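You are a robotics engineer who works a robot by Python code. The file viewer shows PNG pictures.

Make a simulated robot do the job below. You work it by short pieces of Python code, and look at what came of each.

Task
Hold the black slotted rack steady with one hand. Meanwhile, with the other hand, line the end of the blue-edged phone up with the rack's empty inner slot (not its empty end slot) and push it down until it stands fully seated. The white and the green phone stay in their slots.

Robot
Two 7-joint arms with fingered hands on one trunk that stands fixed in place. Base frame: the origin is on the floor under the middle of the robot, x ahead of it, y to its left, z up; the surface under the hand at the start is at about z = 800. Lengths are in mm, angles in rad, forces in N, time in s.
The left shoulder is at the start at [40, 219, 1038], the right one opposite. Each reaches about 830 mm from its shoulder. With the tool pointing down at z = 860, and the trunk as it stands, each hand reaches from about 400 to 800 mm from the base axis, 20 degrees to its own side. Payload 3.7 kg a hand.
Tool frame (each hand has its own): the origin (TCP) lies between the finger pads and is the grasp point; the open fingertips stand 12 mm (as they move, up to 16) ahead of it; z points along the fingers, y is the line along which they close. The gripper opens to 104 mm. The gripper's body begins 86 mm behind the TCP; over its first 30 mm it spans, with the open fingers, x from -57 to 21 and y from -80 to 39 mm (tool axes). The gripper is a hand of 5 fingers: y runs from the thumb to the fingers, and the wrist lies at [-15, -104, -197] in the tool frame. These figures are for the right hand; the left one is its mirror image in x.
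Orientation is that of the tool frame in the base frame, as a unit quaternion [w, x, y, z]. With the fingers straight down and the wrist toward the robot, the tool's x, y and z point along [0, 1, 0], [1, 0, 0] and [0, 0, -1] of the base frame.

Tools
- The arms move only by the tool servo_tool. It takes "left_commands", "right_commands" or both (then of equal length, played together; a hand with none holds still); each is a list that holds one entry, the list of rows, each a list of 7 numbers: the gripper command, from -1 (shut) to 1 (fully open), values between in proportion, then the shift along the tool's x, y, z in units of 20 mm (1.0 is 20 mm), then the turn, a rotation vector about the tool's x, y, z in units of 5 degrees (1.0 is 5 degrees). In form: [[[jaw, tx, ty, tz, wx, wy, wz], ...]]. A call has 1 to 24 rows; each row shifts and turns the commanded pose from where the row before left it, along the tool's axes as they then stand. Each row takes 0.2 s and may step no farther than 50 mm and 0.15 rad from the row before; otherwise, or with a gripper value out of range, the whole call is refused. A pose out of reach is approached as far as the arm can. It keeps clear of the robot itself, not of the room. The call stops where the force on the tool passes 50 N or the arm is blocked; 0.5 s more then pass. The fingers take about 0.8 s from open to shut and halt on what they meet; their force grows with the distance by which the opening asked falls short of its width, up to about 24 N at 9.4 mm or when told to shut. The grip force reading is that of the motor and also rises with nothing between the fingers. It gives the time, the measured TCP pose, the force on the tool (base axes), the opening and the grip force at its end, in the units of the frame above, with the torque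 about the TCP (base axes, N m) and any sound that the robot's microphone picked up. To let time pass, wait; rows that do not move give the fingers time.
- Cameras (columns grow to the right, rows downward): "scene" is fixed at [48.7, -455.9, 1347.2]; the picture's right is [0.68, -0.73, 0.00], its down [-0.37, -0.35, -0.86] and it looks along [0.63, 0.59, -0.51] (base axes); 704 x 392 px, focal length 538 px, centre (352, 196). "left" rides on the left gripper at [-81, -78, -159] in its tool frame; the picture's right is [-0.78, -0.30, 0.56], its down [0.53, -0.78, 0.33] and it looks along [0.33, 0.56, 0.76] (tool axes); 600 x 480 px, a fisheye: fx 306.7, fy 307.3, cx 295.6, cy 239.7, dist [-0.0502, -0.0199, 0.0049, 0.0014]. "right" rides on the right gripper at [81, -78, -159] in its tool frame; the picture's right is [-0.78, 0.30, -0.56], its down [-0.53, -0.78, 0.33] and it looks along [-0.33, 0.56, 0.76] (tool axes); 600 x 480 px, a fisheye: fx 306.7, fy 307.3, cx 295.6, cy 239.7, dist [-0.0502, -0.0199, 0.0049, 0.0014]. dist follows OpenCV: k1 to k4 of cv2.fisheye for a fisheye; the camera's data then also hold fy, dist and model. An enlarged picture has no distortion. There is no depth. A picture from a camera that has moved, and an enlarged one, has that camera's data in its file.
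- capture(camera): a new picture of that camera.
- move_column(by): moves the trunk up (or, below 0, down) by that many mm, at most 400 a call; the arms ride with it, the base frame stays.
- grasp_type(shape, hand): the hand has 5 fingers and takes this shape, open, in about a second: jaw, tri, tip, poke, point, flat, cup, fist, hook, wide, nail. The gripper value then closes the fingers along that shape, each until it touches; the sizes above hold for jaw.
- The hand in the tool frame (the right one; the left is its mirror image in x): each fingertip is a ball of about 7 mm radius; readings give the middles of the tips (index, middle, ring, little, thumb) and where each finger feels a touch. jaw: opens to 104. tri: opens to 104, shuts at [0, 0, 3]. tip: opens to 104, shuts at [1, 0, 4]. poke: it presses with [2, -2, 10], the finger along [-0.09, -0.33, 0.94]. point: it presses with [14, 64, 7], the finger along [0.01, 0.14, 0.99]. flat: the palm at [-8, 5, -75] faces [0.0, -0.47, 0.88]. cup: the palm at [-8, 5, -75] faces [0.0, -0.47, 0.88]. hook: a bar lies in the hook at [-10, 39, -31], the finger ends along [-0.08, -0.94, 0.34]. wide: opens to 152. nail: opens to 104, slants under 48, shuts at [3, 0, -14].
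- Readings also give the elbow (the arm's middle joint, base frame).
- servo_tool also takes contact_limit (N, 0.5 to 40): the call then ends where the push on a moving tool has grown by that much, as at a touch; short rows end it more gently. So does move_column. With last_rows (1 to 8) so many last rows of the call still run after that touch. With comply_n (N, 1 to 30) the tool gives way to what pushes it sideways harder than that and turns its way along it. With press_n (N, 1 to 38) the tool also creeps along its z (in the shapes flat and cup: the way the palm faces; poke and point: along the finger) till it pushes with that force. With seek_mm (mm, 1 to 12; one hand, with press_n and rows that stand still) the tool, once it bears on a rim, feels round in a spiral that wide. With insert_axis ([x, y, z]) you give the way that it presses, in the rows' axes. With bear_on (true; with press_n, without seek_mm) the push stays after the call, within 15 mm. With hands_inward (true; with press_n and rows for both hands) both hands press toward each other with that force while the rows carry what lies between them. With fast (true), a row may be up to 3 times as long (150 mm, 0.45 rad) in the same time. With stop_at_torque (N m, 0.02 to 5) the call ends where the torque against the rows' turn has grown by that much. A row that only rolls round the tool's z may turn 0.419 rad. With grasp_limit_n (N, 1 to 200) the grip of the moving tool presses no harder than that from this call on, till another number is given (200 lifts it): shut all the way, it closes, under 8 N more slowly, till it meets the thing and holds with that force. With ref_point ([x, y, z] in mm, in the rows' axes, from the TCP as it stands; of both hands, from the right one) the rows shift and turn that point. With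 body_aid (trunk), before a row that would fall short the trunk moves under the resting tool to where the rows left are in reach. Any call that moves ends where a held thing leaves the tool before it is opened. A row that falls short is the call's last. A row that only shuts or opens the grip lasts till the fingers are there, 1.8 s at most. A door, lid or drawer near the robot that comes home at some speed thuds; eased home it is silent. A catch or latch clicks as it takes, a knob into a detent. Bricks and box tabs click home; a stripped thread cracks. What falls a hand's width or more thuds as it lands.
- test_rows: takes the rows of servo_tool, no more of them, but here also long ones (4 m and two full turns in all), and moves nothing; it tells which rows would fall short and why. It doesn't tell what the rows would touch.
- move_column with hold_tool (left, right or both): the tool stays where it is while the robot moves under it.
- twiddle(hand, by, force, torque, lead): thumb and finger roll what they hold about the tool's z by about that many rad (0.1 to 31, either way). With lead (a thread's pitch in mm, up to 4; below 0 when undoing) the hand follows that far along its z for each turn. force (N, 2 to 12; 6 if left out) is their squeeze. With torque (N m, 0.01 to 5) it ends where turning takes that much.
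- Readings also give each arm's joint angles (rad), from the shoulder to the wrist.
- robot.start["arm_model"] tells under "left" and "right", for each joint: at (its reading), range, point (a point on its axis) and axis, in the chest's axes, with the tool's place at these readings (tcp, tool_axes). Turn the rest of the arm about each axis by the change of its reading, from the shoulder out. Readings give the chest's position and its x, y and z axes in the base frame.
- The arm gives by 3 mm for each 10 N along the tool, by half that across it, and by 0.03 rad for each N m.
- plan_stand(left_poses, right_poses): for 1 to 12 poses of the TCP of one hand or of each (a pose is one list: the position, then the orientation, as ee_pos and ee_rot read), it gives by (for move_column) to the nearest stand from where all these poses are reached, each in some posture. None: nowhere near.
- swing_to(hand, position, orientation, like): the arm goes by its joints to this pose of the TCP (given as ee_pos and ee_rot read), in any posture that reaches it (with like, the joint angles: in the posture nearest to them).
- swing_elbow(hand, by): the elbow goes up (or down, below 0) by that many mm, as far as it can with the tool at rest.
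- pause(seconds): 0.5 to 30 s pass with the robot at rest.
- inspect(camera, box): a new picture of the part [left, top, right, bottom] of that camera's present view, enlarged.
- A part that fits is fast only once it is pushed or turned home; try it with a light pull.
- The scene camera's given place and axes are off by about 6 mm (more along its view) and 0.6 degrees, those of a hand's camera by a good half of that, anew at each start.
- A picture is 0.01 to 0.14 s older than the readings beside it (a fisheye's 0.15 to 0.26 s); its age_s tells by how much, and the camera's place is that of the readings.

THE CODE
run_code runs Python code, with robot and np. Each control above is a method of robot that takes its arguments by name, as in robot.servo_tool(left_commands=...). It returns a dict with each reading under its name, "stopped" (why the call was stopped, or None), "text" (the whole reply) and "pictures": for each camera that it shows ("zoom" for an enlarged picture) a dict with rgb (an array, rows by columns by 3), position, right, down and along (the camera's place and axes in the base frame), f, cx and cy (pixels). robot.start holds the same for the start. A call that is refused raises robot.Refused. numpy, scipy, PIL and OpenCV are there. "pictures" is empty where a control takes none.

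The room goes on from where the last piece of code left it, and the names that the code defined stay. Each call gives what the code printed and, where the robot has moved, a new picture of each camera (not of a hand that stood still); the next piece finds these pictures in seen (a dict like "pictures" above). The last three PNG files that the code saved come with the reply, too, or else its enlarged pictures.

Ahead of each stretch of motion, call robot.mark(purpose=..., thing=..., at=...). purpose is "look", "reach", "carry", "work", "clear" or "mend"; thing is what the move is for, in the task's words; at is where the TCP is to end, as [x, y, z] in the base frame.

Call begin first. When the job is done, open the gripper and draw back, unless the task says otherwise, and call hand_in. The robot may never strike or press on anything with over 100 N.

Request:
begin()

```text
The code runs in /workdir/runs/start0.
time_s: 0.0
left_ee_pos: [504.9, 156.9, 1069.2]
left_ee_rot: [-0.001, 0.708, 0.707, -0.001]
left_ft_force: [0.1, -0.7, -0.2]
left_ft_torque: [-0.01, 0.0, 0.03]
left_grip_width: 103.6
left_finger_force: 0.0
left_shape: jaw
left_fingertips: [[-6.4, 58.5, 3.1], [10.9, 58.5, 3.8], [28.0, 59.9, -0.3], [43.0, 57.1, -18.8], [0.1, -59.3, 2.6]]
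left_joint angles: [1.866, 0.67, -1.192, 1.723, -1.822, 1.759, -2.164]
left_elbow: [289.8, 400.4, 1121.3]
right_ee_pos: [519.5, -288.2, 1070.8]
right_ee_rot: [-0.001, 0.707, 0.707, -0.001]
right_ft_force: [0.5, -0.3, 0.6]
right_ft_torque: [-0.01, -0.01, 0.04]
right_grip_width: 103.7
right_finger_force: 0.0
right_shape: jaw
right_fingertips: [[6.8, 57.9, 2.8], [-10.6, 59.5, 4.3], [-27.8, 59.1, 0.2], [-43.1, 56.9, -18.4], [-1.3, -59.3, 2.0]]
right_joint angles: [1.721, 0.887, -0.983, 1.632, -1.871, 1.77, -2.519]
right_elbow: [250.3, -456.2, 1080.0]
trunk travel left (down, up): [-275.0, 196.0]
chest position: [2.4, -0.3, 1036.8]
chest axes: [[1.0, -0.0002, -0.0019], [0.0002, 1.0, 0.0005], [0.0019, -0.0005, 1.0]]
at 0 s; pictures: scene, right, left
```

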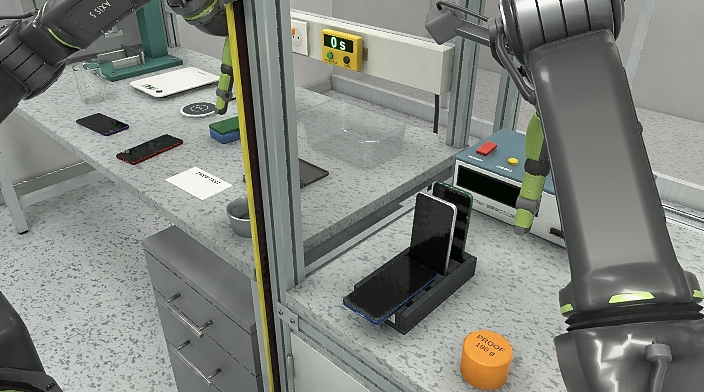

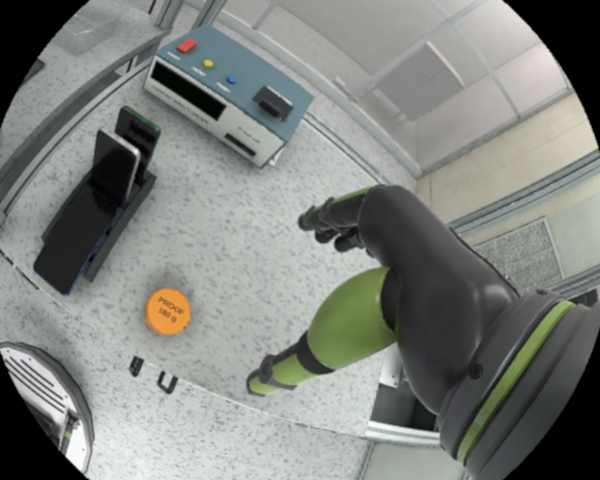

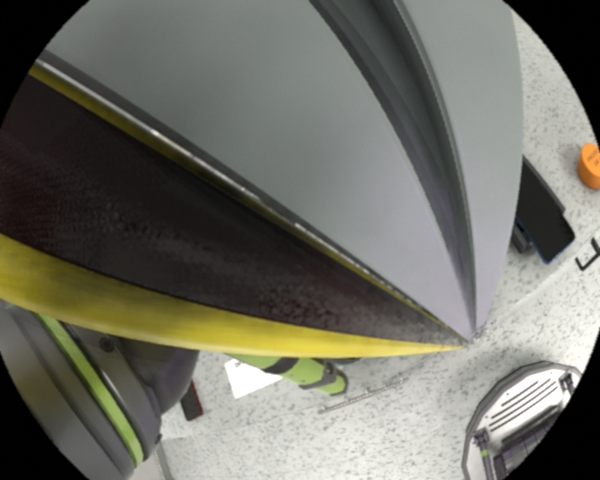

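```python
import json
print(robot.start.keys())
for k,v in robot.start['pictures'].items():
    print(k,{a:(b if a!='rgb' else b.shape) for a,b in v.items()})
print(robot.start['arm_model'])
z=robot.inspect(camera='scene',box=[330,170,500,345])
print(z['text'])
print({a:(b if a!='rgb' else b.shape) for a,b in z['pictures']['zoom'].items()})
z2=robot.inspect(camera='right',box=[20,90,200,310])
print({a:(b if a!='rgb' else b.shape) for a,b in z2['pictures']['zoom'].items()})
```

```text
dict_keys(['stopped', 'text', 'time_s', 'left_ee_pos', 'left_ee_rot', 'left_ft_force', 'left_ft_torque', 'left_grip_width', 'left_finger_force', 'left_shape', 'left_fingertips', 'left_joint angles', 'left_elbow', 'right_ee_pos', 'right_ee_rot', 'right_ft_force', 'right_ft_torque', 'right_grip_width', 'right_finger_force', 'right_shape', 'right_fingertips', 'right_joint angles', 'right_elbow', 'trunk travel left (down, up)', 'chest position', 'chest axes', 'pictures', 'arm_model'])
scene {'position': array([  48.7, -455.9, 1347.2]), 'right': array([ 0.6824, -0.731 ,  0.    ]), 'down': array([-0.3718, -0.3471, -0.861 ]), 'along': array([ 0.6294,  0.5875, -0.5086]), 'f': 538.5, 'cx': 352.0, 'cy': 196.0, 'age_s': 0.034, 'rgb': (392, 704, 3)}
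right {'position': array([ 440.4, -205.9, 1229.1]), 'right': array([ 0.295 , -0.7762,  0.5573]), 'down': array([-0.7781, -0.5336, -0.3313]), 'along': array([ 0.5546, -0.3359, -0.7614]), 'f': 306.7, 'cx': 295.6, 'cy': 239.7, 'fy': 307.3, 'dist': array([-0.0502, -0.0199,  0.0049,  0.0014]), 'model': 'fisheye', 'age_s': 0.154, 'rgb': (480, 600, 3)}
left {'position': array([ 427.7,   76. , 1226.4]), 'right': array([-0.2962, -0.7763, -0.5564]), 'down': array([-0.777 ,  0.5347, -0.3323]), 'along': array([ 0.5555,  0.3339, -0.7615]), 'f': 306.7, 'cx': 295.6, 'cy': 239.7, 'fy': 307.3, 'dist': array([-0.0502, -0.0199,  0.0049,  0.0014]), 'model': 'fisheye', 'age_s': 0.186, 'rgb': (480, 600, 3)}
{'left': {'at': [1.86488, 0.66951, -1.19258, 1.72212, -1.82282, 1.75859, -2.16438], 'range': [[-1.15192, 2.96706], [-0.40143, 2.56563], [-2.56563, 2.56563], [0.03491, 2.51327], [-2.86234, 2.86234], [-2.00713, 2.00713], [-3.00197, 3.00197]], 'point': [[38.1, 151.1, 0.6], [38.1, 219.7, 0.5], [109.5, 278.7, 22.3], [284.9, 402.0, 83.4], [331.6, 335.8, 134.6], [396.5, 173.8, 230.5], [429.7, 173.8, 186.6]], 'axis': [[0.0, -1.0, 0.0005], [-0.2917, 0.0005, 0.9565], [-0.75, -0.6207, -0.2284], [0.4902, -0.2899, -0.822], [-0.3259, 0.8137, -0.4813], [0.6606, 0.5602, 0.4998], [-0.6036, 0.0004, 0.7973]], 'slides': [False, False, False, False, False, False, False], 'tcp': [501.4, 158.7, 33.5], 'tool_axes': [[-0.0005, 1.0, -0.0009], [1.0, 0.0005, 0.0022], [0.0022, -0.0009, -1.0]]}, 'right': {'at': [1.72072, 0.88663, -0.98332, 1.63136, -1.87082, 1.76994, -2.51834], 'range': [[-1.15192, 2.96706], [-0.40143, 2.56563], [-2.56563, 2.56563], [0.03491, 2.51327], [-2.86234, 2.86234], [-2.00713, 2.00713], [-3.00197, 3.00197]], 'point': [[38.1, -150.1, 0.7], [38.1, -218.6, 0.8], [97.5, -292.4, 9.9], [247.3, -453.9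, 44.1], [308.7, -415.1, 106.6], [411.3, -301.2, 233.6], [444.5, -301.2, 189.8]], 'axis': [[0.0, -1.0, 0.0005], [0.1512, -0.0005, -0.9885], [0.6247, -0.7749, 0.0959], [-0.5504, -0.3499, 0.758], [0.515, 0.5724, 0.6381], [-0.4651, 0.8119, -0.3529], [0.6039, -0.0005, -0.797]], 'slides': [False, False, False, False, False, False, False], 'tcp': [516.2, -286.3, 36.7], 'tool_axes': [[0.0001, 1.0, -0.0005], [1.0, -0.0001, 0.0027], [0.0027, -0.0005, -1.0]]}}
2.24 times; it has an f, cx and cy of its own
{'position': array([  48.7, -455.9, 1347.2]), 'right': array([ 0.6824, -0.731 ,  0.    ]), 'down': array([-0.3718, -0.3471, -0.861 ]), 'along': array([ 0.6294,  0.5875, -0.5086]), 'f': 1206.3, 'cx': 210.9, 'cy': 58.2, 'age_s': 0.034, 'rgb': (392, 704, 3)}
{'position': array([ 440.4, -205.9, 1229.1]), 'right': array([ 0.295 , -0.7762,  0.5573]), 'down': array([-0.7781, -0.5336, -0.3313]), 'along': array([ 0.5546, -0.3359, -0.7614]), 'f': 414.5, 'cx': 735.1, 'cy': 421.5, 'age_s': 0.154, 'rgb': (600, 600, 3)}
at 0 s; pictures: 002_zoom.png, 003_zoom.png
```

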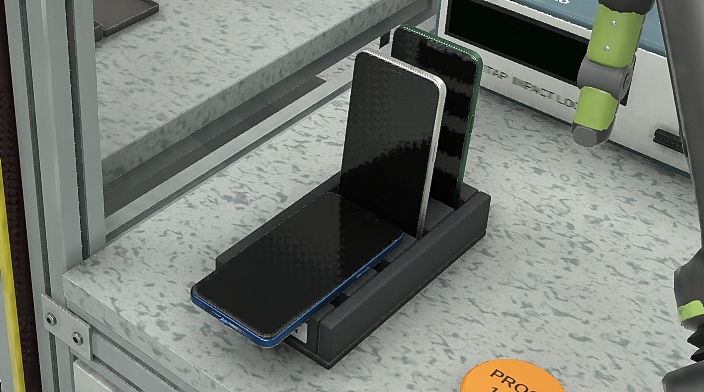

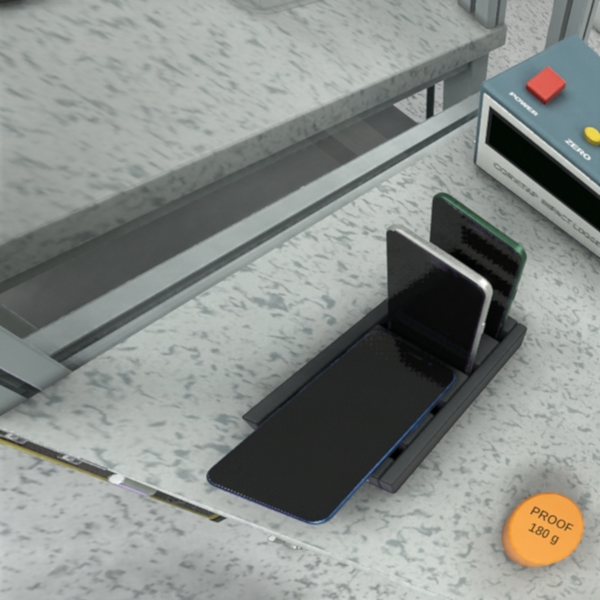

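```python
from PIL import Image
import cv2
def Z(cam,box,name,scale=1):
    z=robot.inspect(camera=cam,box=box)['pictures']['zoom']
    im=Image.fromarray(z['rgb'])
    if scale!=1: im=im.resize((int(im.width*scale),int(im.height*scale)),Image.LANCZOS)
    im.save(name)
    z=dict(z); z['s']=scale
    print(name,im.size,z['f'],z['cx'],z['cy'])
    return z
def gam(z,name,scale=2,g=0.55):
    a=(255*(z['rgb']/255.)**g).astype(np.uint8)
    im=Image.fromarray(a); im=im.resize((int(im.width*scale),int(im.height*scale)),Image.LANCZOS); im.save(name)
s1=Z('scene',[335,255,460,340],'s1.png'); gam(s1,'s1.png')
s2=Z('scene',[390,175,500,295],'s2.png'); gam(s2,'s2.png')
r1=Z('right',[25,95,175,305],'r1.png'); gam(r1,'r1.png')
```

```text
s1.png (704, 392) 2483.5 142.2 -272.1
s2.png (704, 392) 1759.1 48.2 68.6
r1.png (600, 600) 485.3 804.4 432.6
at 0 s; pictures: s1.png, s2.png, r1.png
```

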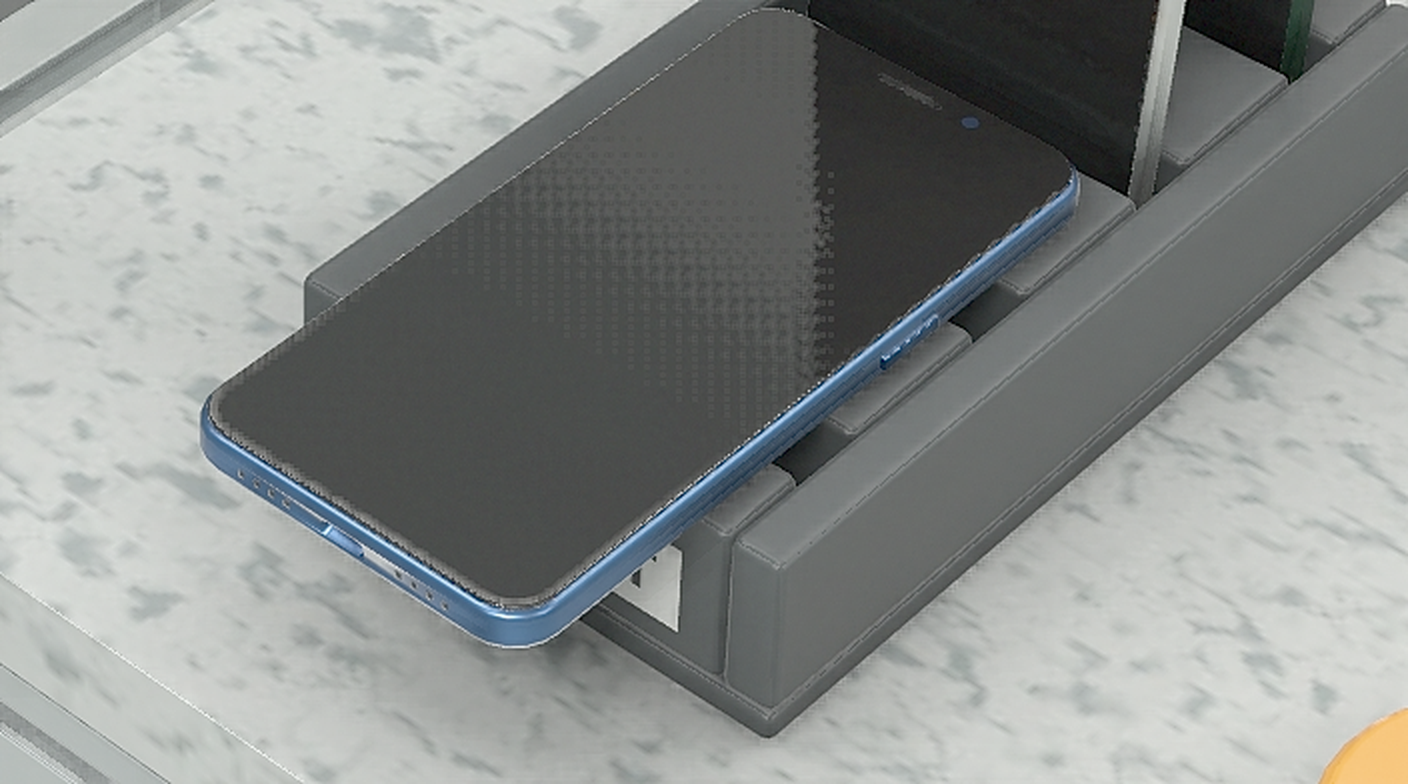

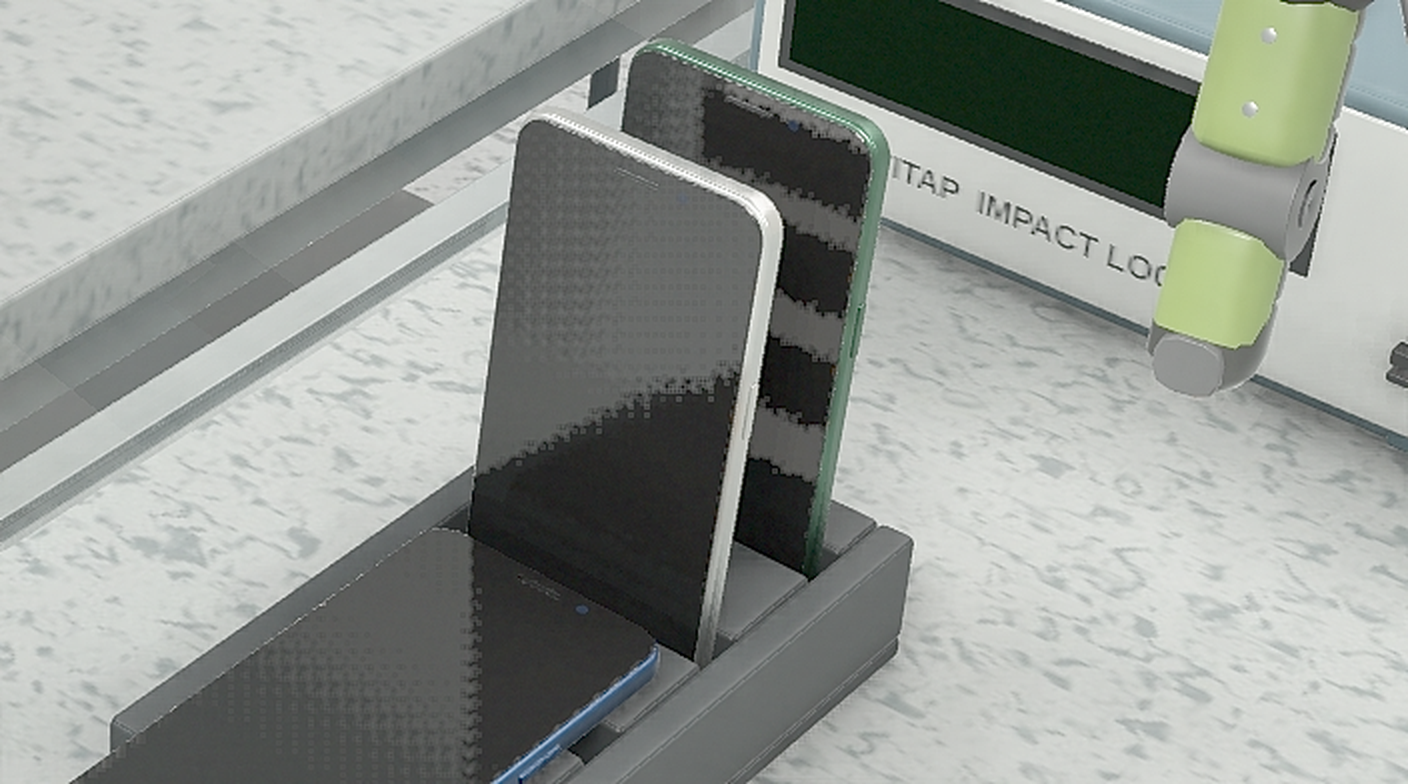

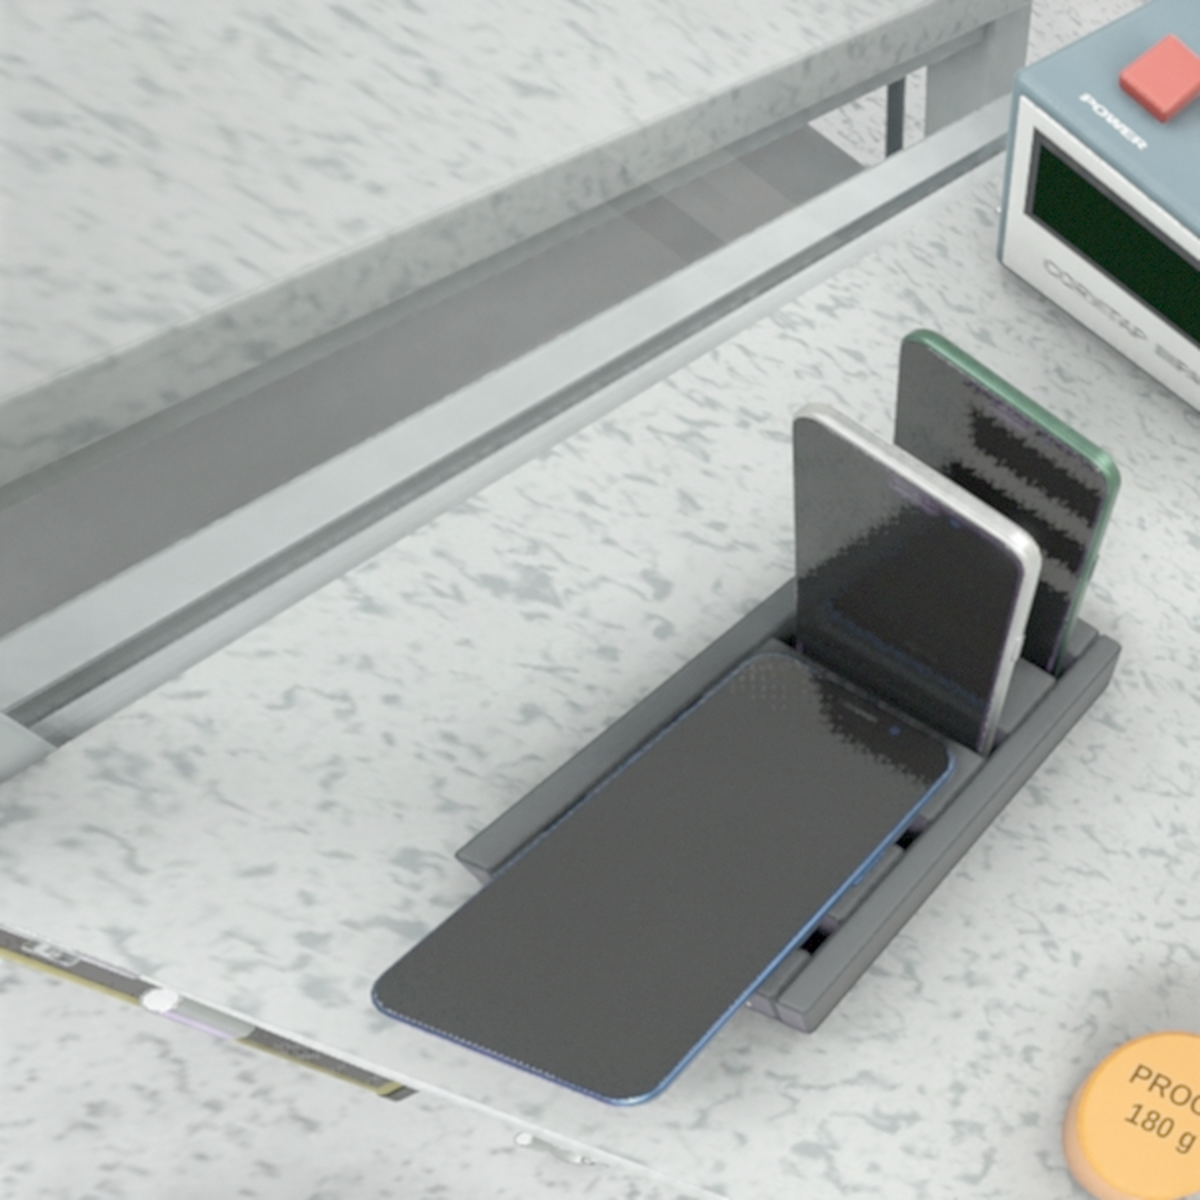

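```python
def ray(c,u,v,s=1):
    u=(u+0.5)/s-0.5 if s!=1 else u; v=(v+0.5)/s-0.5 if s!=1 else v
    if c.get('model')=='fisheye':
        K=np.array([[c['f'],0,c['cx']],[0,c['fy'],c['cy']],[0,0,1]])
        xd=(u-c['cx'])/c['f']; yd=(v-c['cy'])/c['fy']; td=np.hypot(xd,yd); k=c['dist']; t=td
        for _ in range(30):
            f=t*(1+k[0]*t**2+k[1]*t**4+k[2]*t**6+k[3]*t**8)-td
            df=1+3*k[0]*t**2+5*k[1]*t**4+7*k[2]*t**6+9*k[3]*t**8
            t-=f/df
        d=np.array([np.sin(t)*xd/max(td,1e-9),np.sin(t)*yd/max(td,1e-9),np.cos(t)])
    else:
        d=np.array([(u-c['cx'])/c['f'],(v-c['cy'])/c['f'],1])
    w=d[0]*np.array(c['right'])+d[1]*np.array(c['down'])+d[2]*np.array(c['along'])
    return np.array(c['position'],float),w/np.linalg.norm(w)
def proj(c,P,s=1):
    q=np.array(P,float)-c['position']; d=np.array([q@c['right'],q@c['down'],q@c['along']])
    if c.get('model')=='fisheye':
        r=np.hypot(d[0],d[1]); t=np.arctan2(r,d[2]); k=c['dist']
        td=t*(1+k[0]*t**2+k[1]*t**4+k[2]*t**6+k[3]*t**8)
        u=c['cx']+c['f']*td*d[0]/max(r,1e-9); v=c['cy']+c['fy']*td*d[1]/max(r,1e-9)
    else:
        u=c['cx']+c['f']*d[0]/d[2]; v=c['cy']+c['f']*d[1]/d[2]
    return np.array([(u+0.5)*s-0.5,(v+0.5)*s-0.5])
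def tri(*rays):
    A=np.zeros((3,3));b=np.zeros(3)
    for p,d in rays:
        M=np.eye(3)-np.outer(d,d);A+=M;b+=M@p
    X=np.linalg.solve(A,b)
    return X,[round(float(np.linalg.norm((np.eye(3)-np.outer(d,d))@(X-p))),1) for p,d in rays]
def onz(r,z): p,d=r; return p+d*(z-p[2])/d[2]
np.set_printoptions(precision=1,suppress=True)
pairs={'NR top':((s1,783,566),(812,1017)),
'NL top':((s1,305,278),(456,855)),
'FR top':((s2,912,540),(1120,645)),
'NR bottom':((s1,770,738),(812,1034)),
'blue cam dot':((s1,970,123),(895,731)),
'white top R':((s2,765,200),(1030,540)),
'white top L':((s2,535,115),(808,406)),
'green top R':((s2,875,130),(1108,458)),
'green top L':((s2,648,42),(915,333)),
'blue NL':((s1,208,410),(374,995)),
'blue NR':((s1,520,612),(630,1100)),
}
for k,(a,b) in pairs.items():
    print(k,tri(ray(a[0],a[1],a[2],2),ray(r1,b[0],b[1],2)))
S0=robot.start['pictures']['scene'];R0=robot.start['pictures']['right'];L0=robot.start['pictures']['left']
print('proof',tri(ray(S0,487,345),ray(R0,168,310)))
print('red button',tri(ray(S0,486,148),ray(R0,186,46)))
print('yellow button',tri(ray(S0,513,160),ray(R0,208,63)))
```

```text
NR top (array([ 499.3, -137.1,  834. ]), [1.0, 1.0])
NL top (array([499.5, -40.2, 833. ]), [0.5, 0.5])
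FR top (array([ 680.5, -134. ,  831.8]), [0.9, 0.9])
NR bottom (array([ 500.3, -135. ,  797.3]), [0.1, 0.1])
blue cam dot (array([593.6, -99.7, 842.2]), [0.2, 0.2])
white top R (array([ 624.1, -117.7,  946.7]), [0.2, 0.2])
white top L (array([621.8, -57.1, 945. ]), [0.0, 0.0])
green top R (array([ 669.3, -116. ,  944.1]), [0.9, 0.9])
green top L (array([661.4, -59.5, 948.8]), [0.4, 0.4])
blue NL (array([459.6, -56.9, 841.5]), [0.3, 0.3])
blue NR (array([ 459.7, -118.1,  840.5]), [0.4, 0.4])
proof (array([ 519.7, -247. ,  842.4]), [0.7, 0.7])
red button (array([887.6, -14.4, 911. ]), [1.4, 1.4])
yellow button (array([884.6, -72.5, 906.6]), [1.6, 1.6])
at 0 s; pictures: none, as the robot has not moved
```

```python
for k in ['scene','right','left']:
    c=robot.capture(camera=k)['pictures'][k]
    gam(c,k+'_big.png',scale=2,g=0.8)
```

```text
at 0 s; pictures: scene_big.png, right_big.png, left_big.png
```

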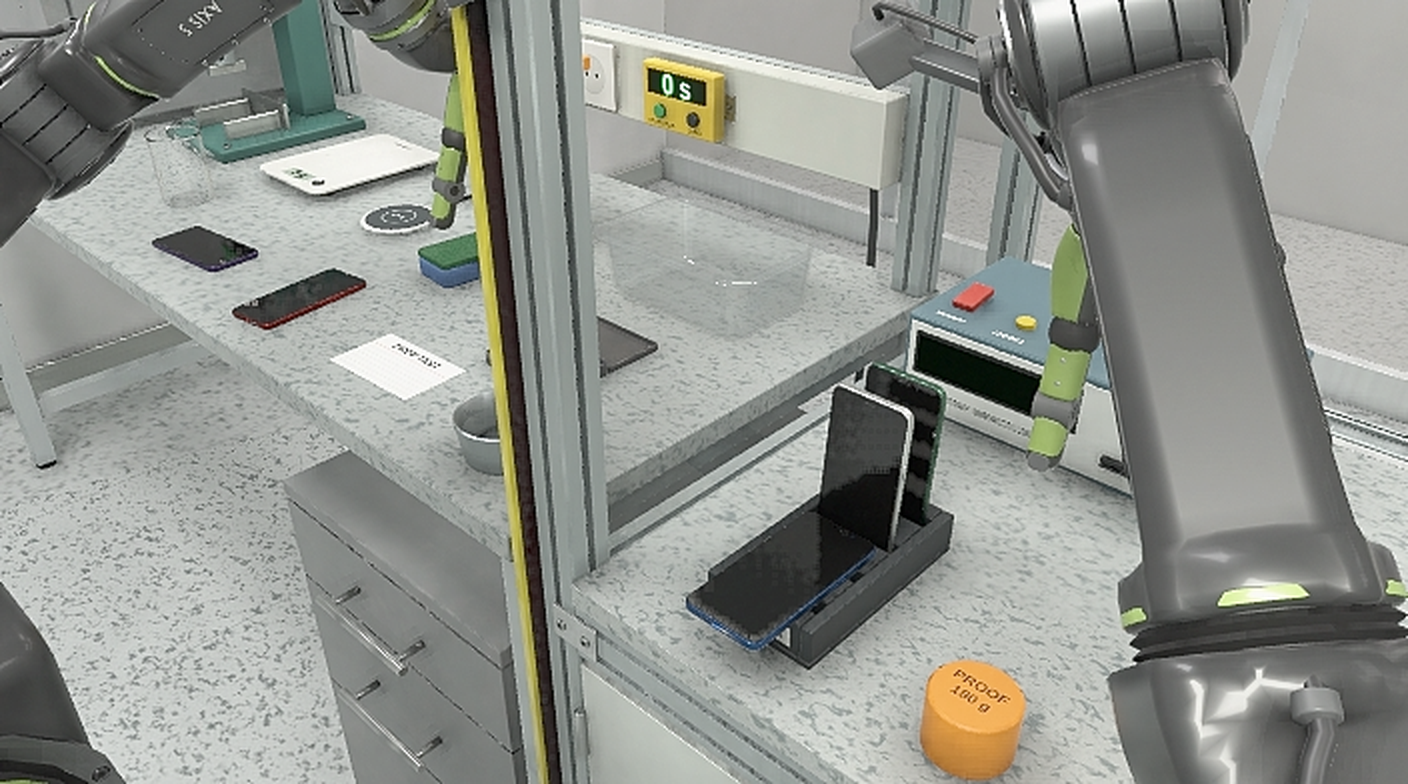

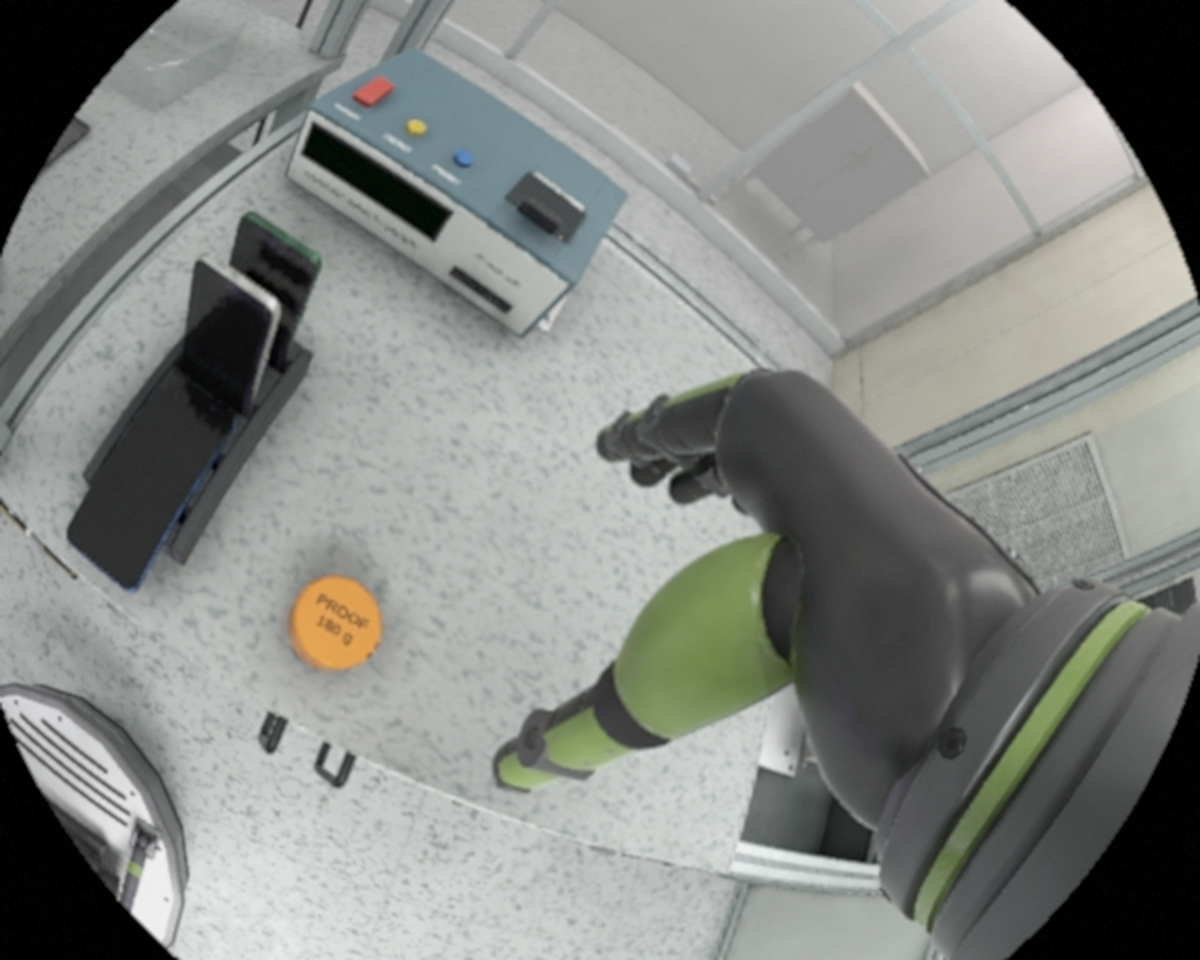

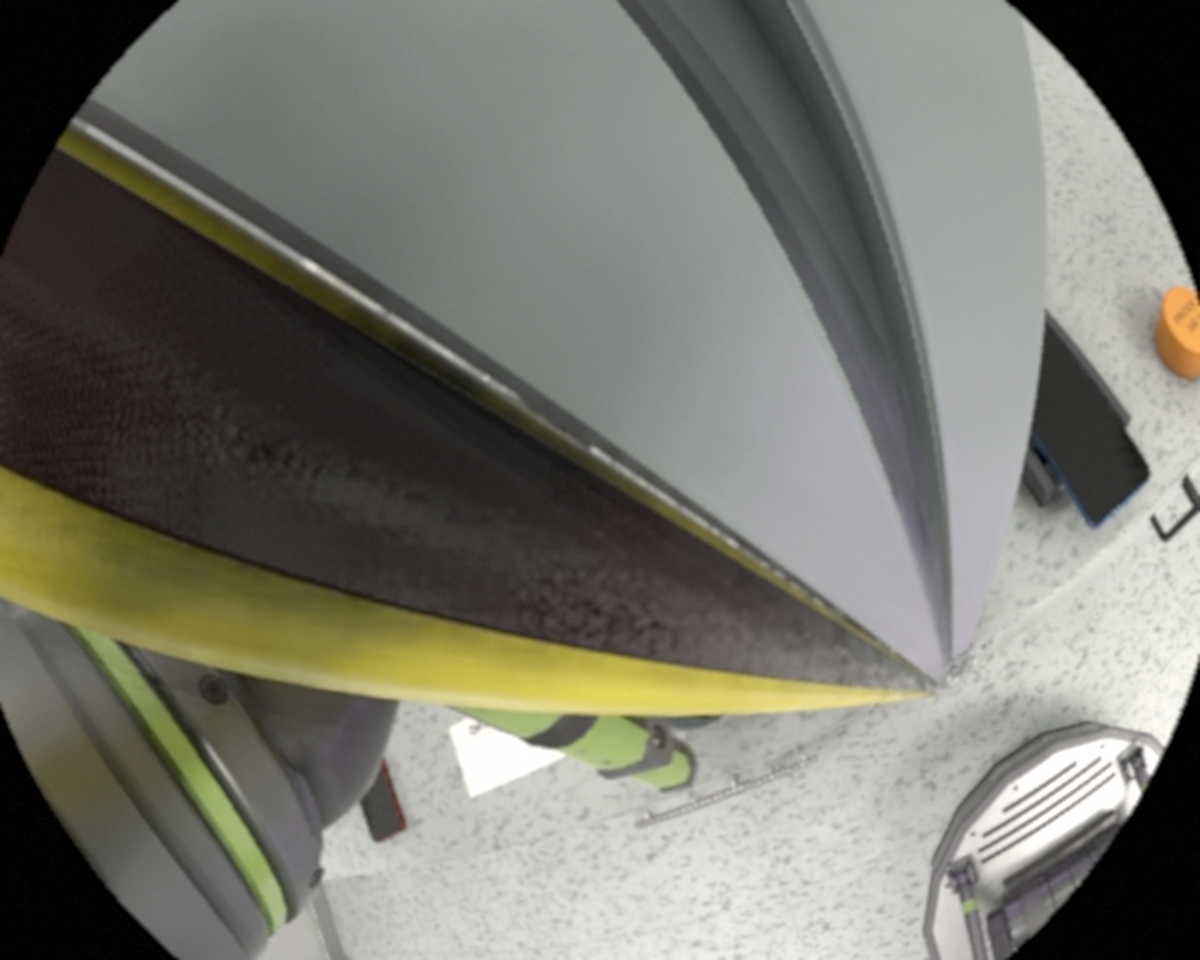

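```python
def az(c,u,v,s=2):
    p,d=ray(c,u,v,s); return np.degrees(np.arctan2(d[1],d[0]))
print('scene edges')
for n,pts in {'yellow L':[(452,10),(480,260),(511,520),(540,780)],'yellow R':[(467,10),(491,260),(520,520),(547,780)],'dark R':[(487,10),(512,260),(538,520),(562,780)],'post R':[(577,10),(592,260),(607,540)],'groove':[(549,10),(568,260),(590,540)],'corner?':[(530,10),(552,260),(574,540)]}.items():
    print(n,[round(az(S0,*p),2) for p in pts])
print('left edges')
for n,pts in {'yellow outer':[(0,595),(400,700),(800,706)],'yellow/dark':[(0,467),(400,607),(800,675)],'dark/yel':[(60,150),(400,365),(700,545)],'post start':[(90,100),(400,315),(700,520)],'groove L':[(620,0),(800,290),(900,520)],'groove R':[(800,0),(905,280),(947,500)],'post R':[(1025,20),(1045,250),(1020,490)]}.items():
    print(n,[round(az(L0,*p),2) for p in pts])
print('table corner near post',onz(ray(S0,574,580,2),798), 'post/table',onz(ray(S0,607,558,2),798))
print('table front edge',onz(ray(S0,700,680,2),798),onz(ray(R0,350,755,2),798),onz(ray(R0,730,870,2),798),onz(ray(R0,140,620,2),798))
print('table left edge',onz(ray(S0,700,503,2),798),onz(ray(S0,820,432,2),798), onz(ray(r1,60,745,2),798), onz(ray(r1,600,405,2),798))
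print('right cam: post bottom',onz(ray(r1,55,748,2),798),onz(ray(r1,0,775,2),798))
print('proof bottom',onz(ray(S0,968,778,2),798))
a=Z('scene',[230,230,350,350],'a.png'); gam(a,'a.png',g=0.9)
b=Z('scene',[200,0,330,120],'b.png'); gam(b,'b.png',g=0.9)
c=Z('scene',[400,0,560,130],'c.png'); gam(c,'c.png',g=0.9)
```

```text
scene edges
yellow L [np.float64(55.71), np.float64(55.75), np.float64(55.67), np.float64(55.72)]
yellow R [np.float64(54.98), np.float64(55.14), np.float64(55.1), np.float64(55.2)]
dark R [np.float64(54.0), np.float64(53.98), np.float64(53.95), np.float64(54.07)]
post R [np.float64(49.51), np.float64(49.48), np.float64(49.55)]
groove [np.float64(50.92), np.float64(50.84), np.float64(50.68)]
corner? [np.float64(51.87), np.float64(51.74), np.float64(51.73)]
left edges
yellow outer [np.float64(66.62), np.float64(66.57), np.float64(64.12)]
yellow/dark [np.float64(56.29), np.float64(55.66), np.float64(52.78)]
dark/yel [np.float64(30.16), np.float64(30.99), np.float64(31.06)]
post start [np.float64(25.24), np.float64(26.62), np.float64(27.05)]
groove L [np.float64(-11.68), np.float64(-10.73), np.float64(-10.58)]
groove R [np.float64(-27.17), np.float64(-26.55), np.float64(-27.02)]
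post R [np.float64(-50.32), np.float64(-49.51), np.float64(-50.28)]
table corner near post [450.7  57.6 798. ] post/table [486.1  58.5 798. ]
table front edge [440.9 -85.6 798. ] [ 444.4 -299.   798. ] [ 454.2 -688.5  798. ] [ 448.1 -124.2  798. ]
table left edge [590.   54.7 798. ] [749.2  48.8 798. ] [488.7  53.7 798. ] [665.2  58.  798. ]
right cam: post bottom [487.6  53.7 798. ] [476.4  54.9 798. ]
proof bottom [ 494.7 -264.7  798. ]
a.png (704, 392) 1759.1 554.5 -111.1
b.png (704, 392) 1759.1 636.2 640.3
c.png (704, 392) 1623.8 -34.0 591.0
at 0 s; pictures: a.png, b.png, c.png
```

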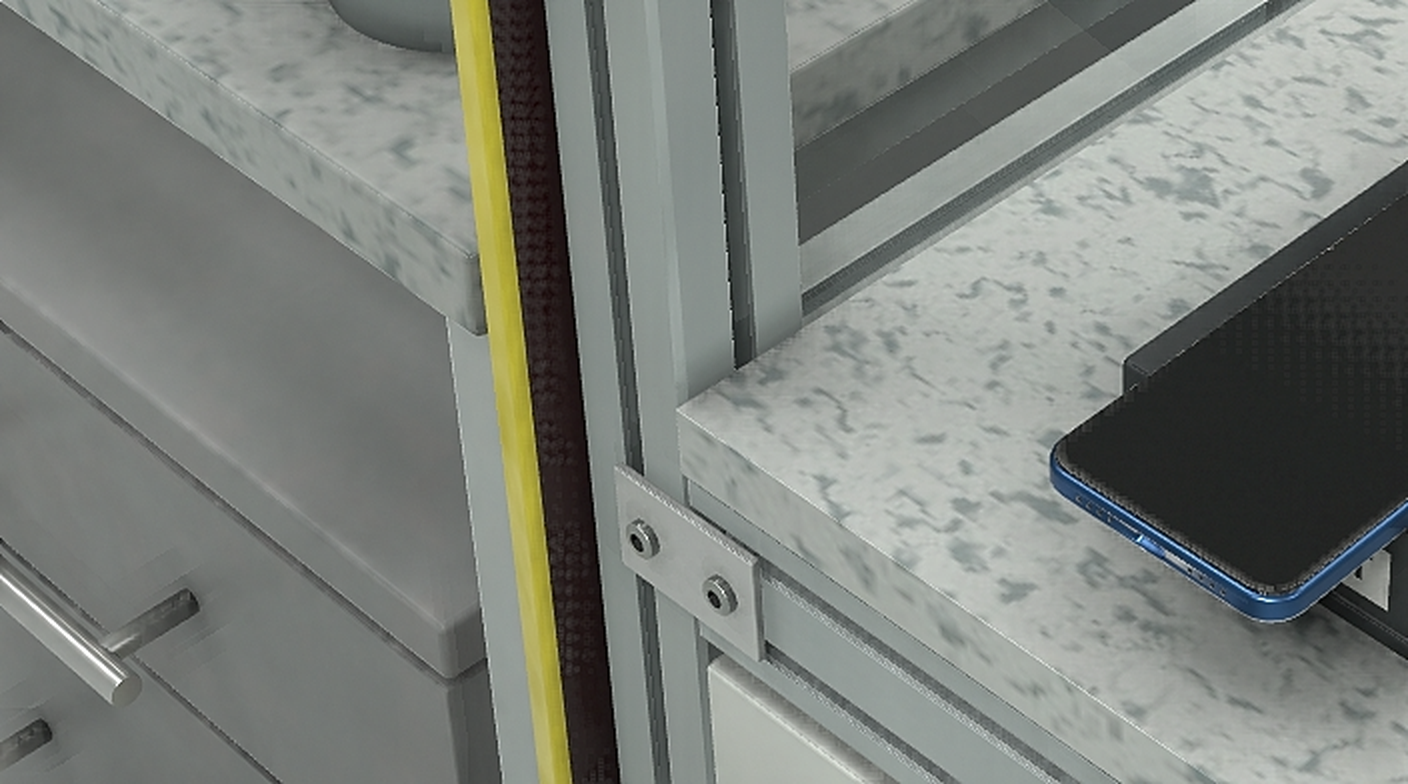

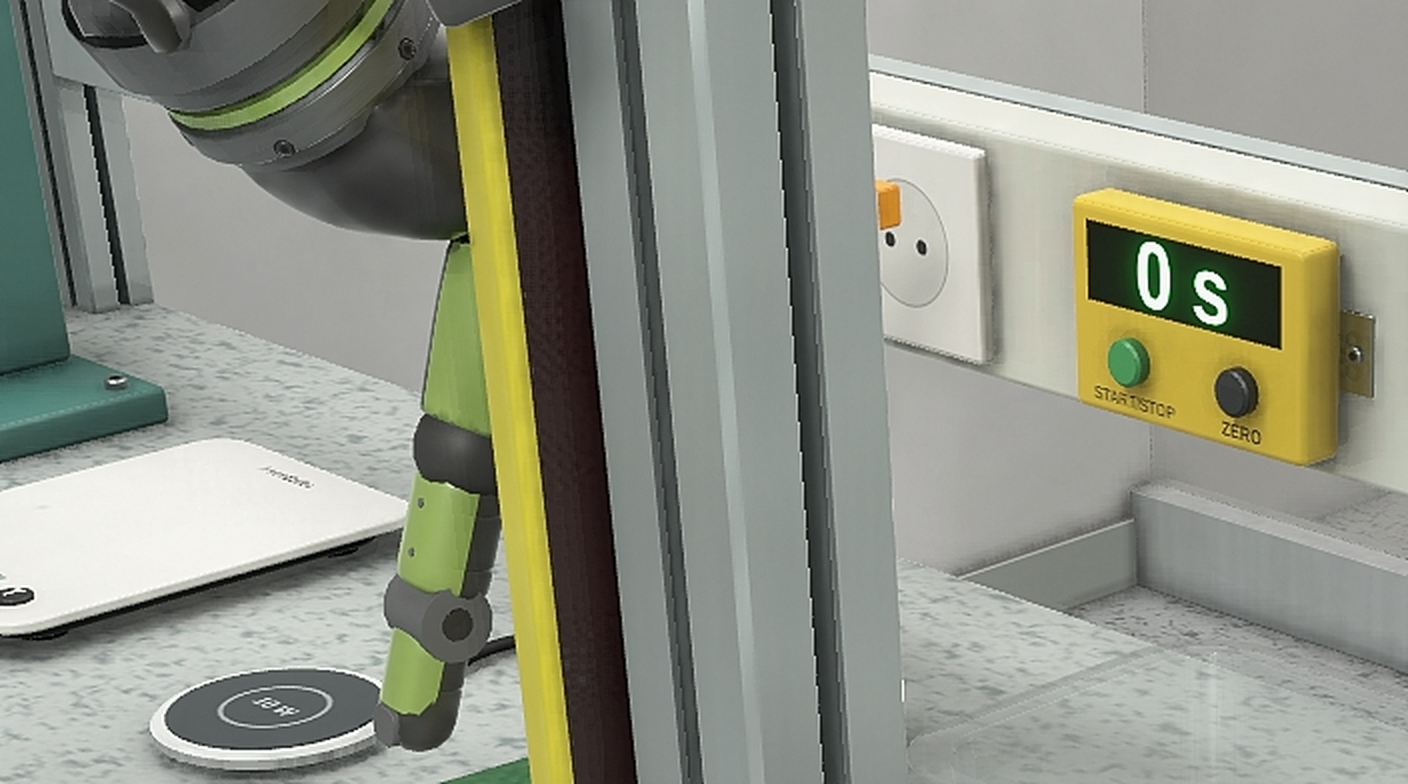

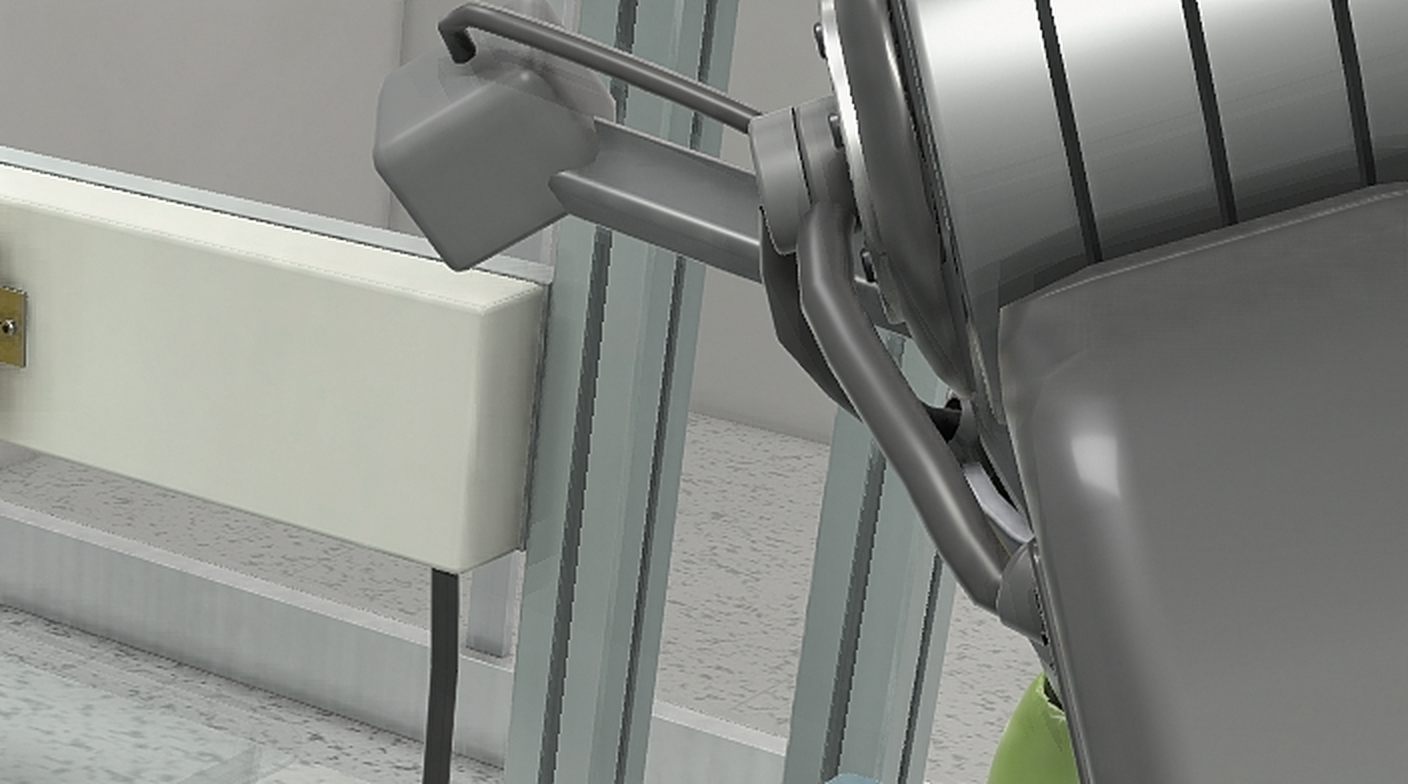

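```python
from scipy.spatial.transform import Rotation as Rot
from scipy.optimize import least_squares
for n,p in {'nearwall near':(722,532),'nearwall far':(795,480),'d1 near':(845,437),'d1 far':(972,340),'d2 near':(1020,295),'d2 far':(1135,205),'d3 near':(1185,162),'d3 far':(1288,80),'wall inner near':(738,540),'wall outer near':(783,566),'NL':(305,278)}.items():
    print(n,onz(ray(s1,*p,2),833))
print('phone outline z=841',[onz(ray(s1,*p,2),841) for p in [(230,385),(720,30),(820,25),(1050,147),(1050,205),(570,583),(470,592),(235,447)]])
AM=robot.start['arm_model']
def q2R(q): return Rot.from_quat([q[1],q[2],q[3],q[0]]).as_matrix()
def R2q(R):
    q=Rot.from_matrix(R).as_quat(); return [q[3],q[0],q[1],q[2]]
CH=np.array(robot.start['chest position']);CA=np.array(robot.start['chest axes']).T
def fk(h,q,ch=None):
    m=AM[h]; R=np.eye(3); t=np.zeros(3); pts=[];axs=[]
    for i in range(7):
        p=np.array(m['point'][i]);a=np.array(m['axis'][i]);a=a/np.linalg.norm(a)
        pts.append(R@p+t);axs.append(R@a)
        Ri=Rot.from_rotvec(a*(q[i]-m['at'][i])).as_matrix()
        t=R@(p-Ri@p)+t; R=R@Ri
    c=CH if ch is None else ch
    P=CA@(R@np.array(m['tcp'])+t)+c; RR=CA@R@np.array(m['tool_axes']).T
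    return P,RR,[CA@p+c for p in pts],[CA@a for a in axs]
def ik(h,P,R,q0,w=0.02,ch=None):
    rg=np.array(AM[h]['range'])
    def f(q):
        p,r,_,_=fk(h,q,ch); return np.r_[(p-P)/100,Rot.from_matrix(r@R.T).as_rotvec()*2,w*(q-q0)]
    s=least_squares(f,np.clip(q0,rg[:,0]+1e-3,rg[:,1]-1e-3),bounds=(rg[:,0],rg[:,1]))
    return s.x,np.linalg.norm(s.fun[:6])
def frame(y,z):
    z=np.array(z,float);z/=np.linalg.norm(z);y=np.array(y,float);y-=z*(y@z);y/=np.linalg.norm(y);return np.c_[np.cross(y,z),y,z]
def interp(P0,R0_,P1,R1,n):
    rv=Rot.from_matrix(R1@R0_.T).as_rotvec()
    return [(P0+(P1-P0)*k/n,Rot.from_rotvec(rv*k/n).as_matrix()@R0_) for k in range(1,n+1)]
def track(h,q,poses,every=3):
    for i,(P,R) in enumerate(poses):
        q,e=ik(h,P,R,q)
        if i%every==every-1 or i==len(poses)-1:
            _,_,pts,_=fk(h,q); print(h,P,'q',np.round(q,2).tolist(),'err %.3f'%e,'elbow',pts[3],'wrist',pts[5])
    return q
st=robot.start
PL=np.array(st['left_ee_pos']);RL=q2R(st['left_ee_rot']);qL=np.array(st['left_joint angles'])
PR=np.array(st['right_ee_pos']);RR=q2R(st['right_ee_rot']);qR=np.array(st['right_joint angles'])
d=np.radians
p=d(30);RL1=frame([0,-1,0],[np.cos(p),0,-np.sin(p)])
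A=np.array([350,170,1069.]);B=np.array([400,-88,900.]);C=np.array([520,-88,818.])
q=track('left',qL,interp(PL,RL,A,RL,3)+interp(A,RL,B,RL1,15)+interp(B,RL1,C,RL1,3))
p=d(15);RA=frame([0,0,1],[np.cos(p),0,-np.sin(p)])
A=np.array([420,-88,850.]);B=np.array([478,-88,837.]);C=np.array([581,-88,975.])
q=track('right',qR,interp(PR,RR,A,RA,15)+interp(A,RA,B,RA,3)+interp(B,RA,C,RR,12))
```

```text
nearwall near [ 499.2 -124.5  833. ]
nearwall far [ 515.5 -125.5  833. ]
d1 near [ 528.3 -125.1  833. ]
d1 far [ 559.7 -126.   833. ]
d2 near [ 573.6 -125.1  833. ]
d2 far [ 604.6 -125.6  833. ]
d3 near [ 619.4 -125.2  833. ]
d3 far [ 649.5 -125.5  833. ]
wall inner near [ 499.5 -127.3  833. ]
wall outer near [ 499.7 -135.6  833. ]
NL [499.4 -39.6 833. ]
phone outline z=841 [array([466.3, -54.7, 841. ]), array([586.7, -53.5, 841. ]), array([599.2, -64.9, 841. ]), array([ 598.8, -112.2,  841. ]), array([ 586.7, -120.8,  841. ]), array([ 468.8, -120.2,  841. ]), array([ 457.6, -110.8,  841. ]), array([456.7, -64.8, 841. ])]
left [ 350.  170. 1069.] q [1.97, 0.85, -1.05, 2.21, -1.5, 1.93, -1.81] err 0.000 elbow [ 241.9  446.2 1132.4] wrist [ 246.1  185.1 1266.5]
left [ 360.   118.4 1035.2] q [1.92, 0.71, -1.13, 2.35, -1.72, 1.83, -1.93] err 0.000 elbow [ 274.   413.5 1131.5] wrist [ 229.5  135.9 1216. ]
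left [ 370.    66.8 1001.4] q [1.87, 0.57, -1.27, 2.44, -1.99, 1.74, -2.06] err 0.000 elbow [ 303.3  374.9 1125.6] wrist [ 217.9   96.5 1162.7]
left [380.   15.2 967.6] q [1.83, 0.44, -1.46, 2.46, -2.29, 1.62, -2.23] err 0.000 elbow [ 325.5  337.  1114.6] wrist [ 214.3   65.4 1109.2]
left [390.  -36.4 933.8] q [1.79, 0.33, -1.65, 2.42, -2.57, 1.46, -2.43] err 0.000 elbow [ 339.9  304.4 1102.1] wrist [ 220.4   39.9 1058.1]
left [400. -88. 900.] q [1.77, 0.24, -1.83, 2.31, -2.79, 1.25, -2.63] err 0.000 elbow [ 348.4  275.4 1092.9] wrist [ 236.7   16.5 1011.6]
left [520. -88. 818.] q [1.42, 0.33, -1.73, 1.87, -2.86, 0.85, -3.0] err 0.098 elbow [343.3 303.3 989.4] wrist [363.1  14.5 941.3]
right [ 499.6 -248.2 1026.6] q [1.55, 1.03, -0.98, 2.07, -2.07, 1.56, -2.24] err 0.000 elbow [ 218.5 -482.1 1044.2] wrist [ 348.1 -263.2 1190.4]
right [ 479.7 -208.1  982.5] q [1.36, 1.07, -1.05, 2.4, -2.5, 1.48, -1.94] err 0.000 elbow [ 205.6 -489.2 1011.8] wrist [ 290.9 -223.1 1101.4]
right [ 459.8 -168.1  938.3] q [2.38, 0.51, -2.57, 2.51, -2.86, 1.49, -0.76] err 0.191 elbow [ 246.4 -364.5 1230.8] wrist [ 260.7 -165.  1016. ]
right [ 439.9 -128.   894.2] q [2.11, 0.12, -2.57, 2.5, -2.86, 2.01, -0.46] err 0.323 elbow [ 321.  -245.6 1184.4] wrist [ 223.8 -115.7  939.8]
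right [420. -88. 850.] q [2.01, -0.03, -2.57, 2.37, -2.86, 2.01, -0.43] err 0.859 elbow [ 333.9 -197.1 1157.6] wrist [230.4 -85.4 906.7]
right [478. -88. 837.] q [1.9, -0.05, -2.57, 2.15, -2.86, 2.01, -0.46] err 0.709 elbow [ 345.4 -193.4 1123.2] wrist [273.7 -60.4 871.6]
right [503.8 -88.  871.5] q [2.02, 0.03, -2.57, 2.23, -2.86, 1.87, -0.47] err 0.183 elbow [ 333.7 -217.7 1159.9] wrist [280.  -79.7 906.5]
right [529.5 -88.  906. ] q [2.29, 0.22, -2.53, 2.21, -2.72, 1.28, -0.66] err 0.000 elbow [ 285.1 -277.1 1231.8] wrist [ 326.8 -103.   999.2]
right [555.2 -88.  940.5] q [2.47, 0.24, -2.51, 1.95, -2.14, 0.75, -1.15] err 0.000 elbow [ 245.4 -284.1 1271.3] wrist [ 393.4 -103.  1094. ]
right [581. -88. 975.] q [2.34, 0.3, -2.3, 1.51, -1.36, 0.89, -2.05] err 0.000 elbow [ 269.9 -298.7 1242.2] wrist [ 477.2 -103.  1172.5]
at 0 s; pictures: none, as the robot has not moved
```

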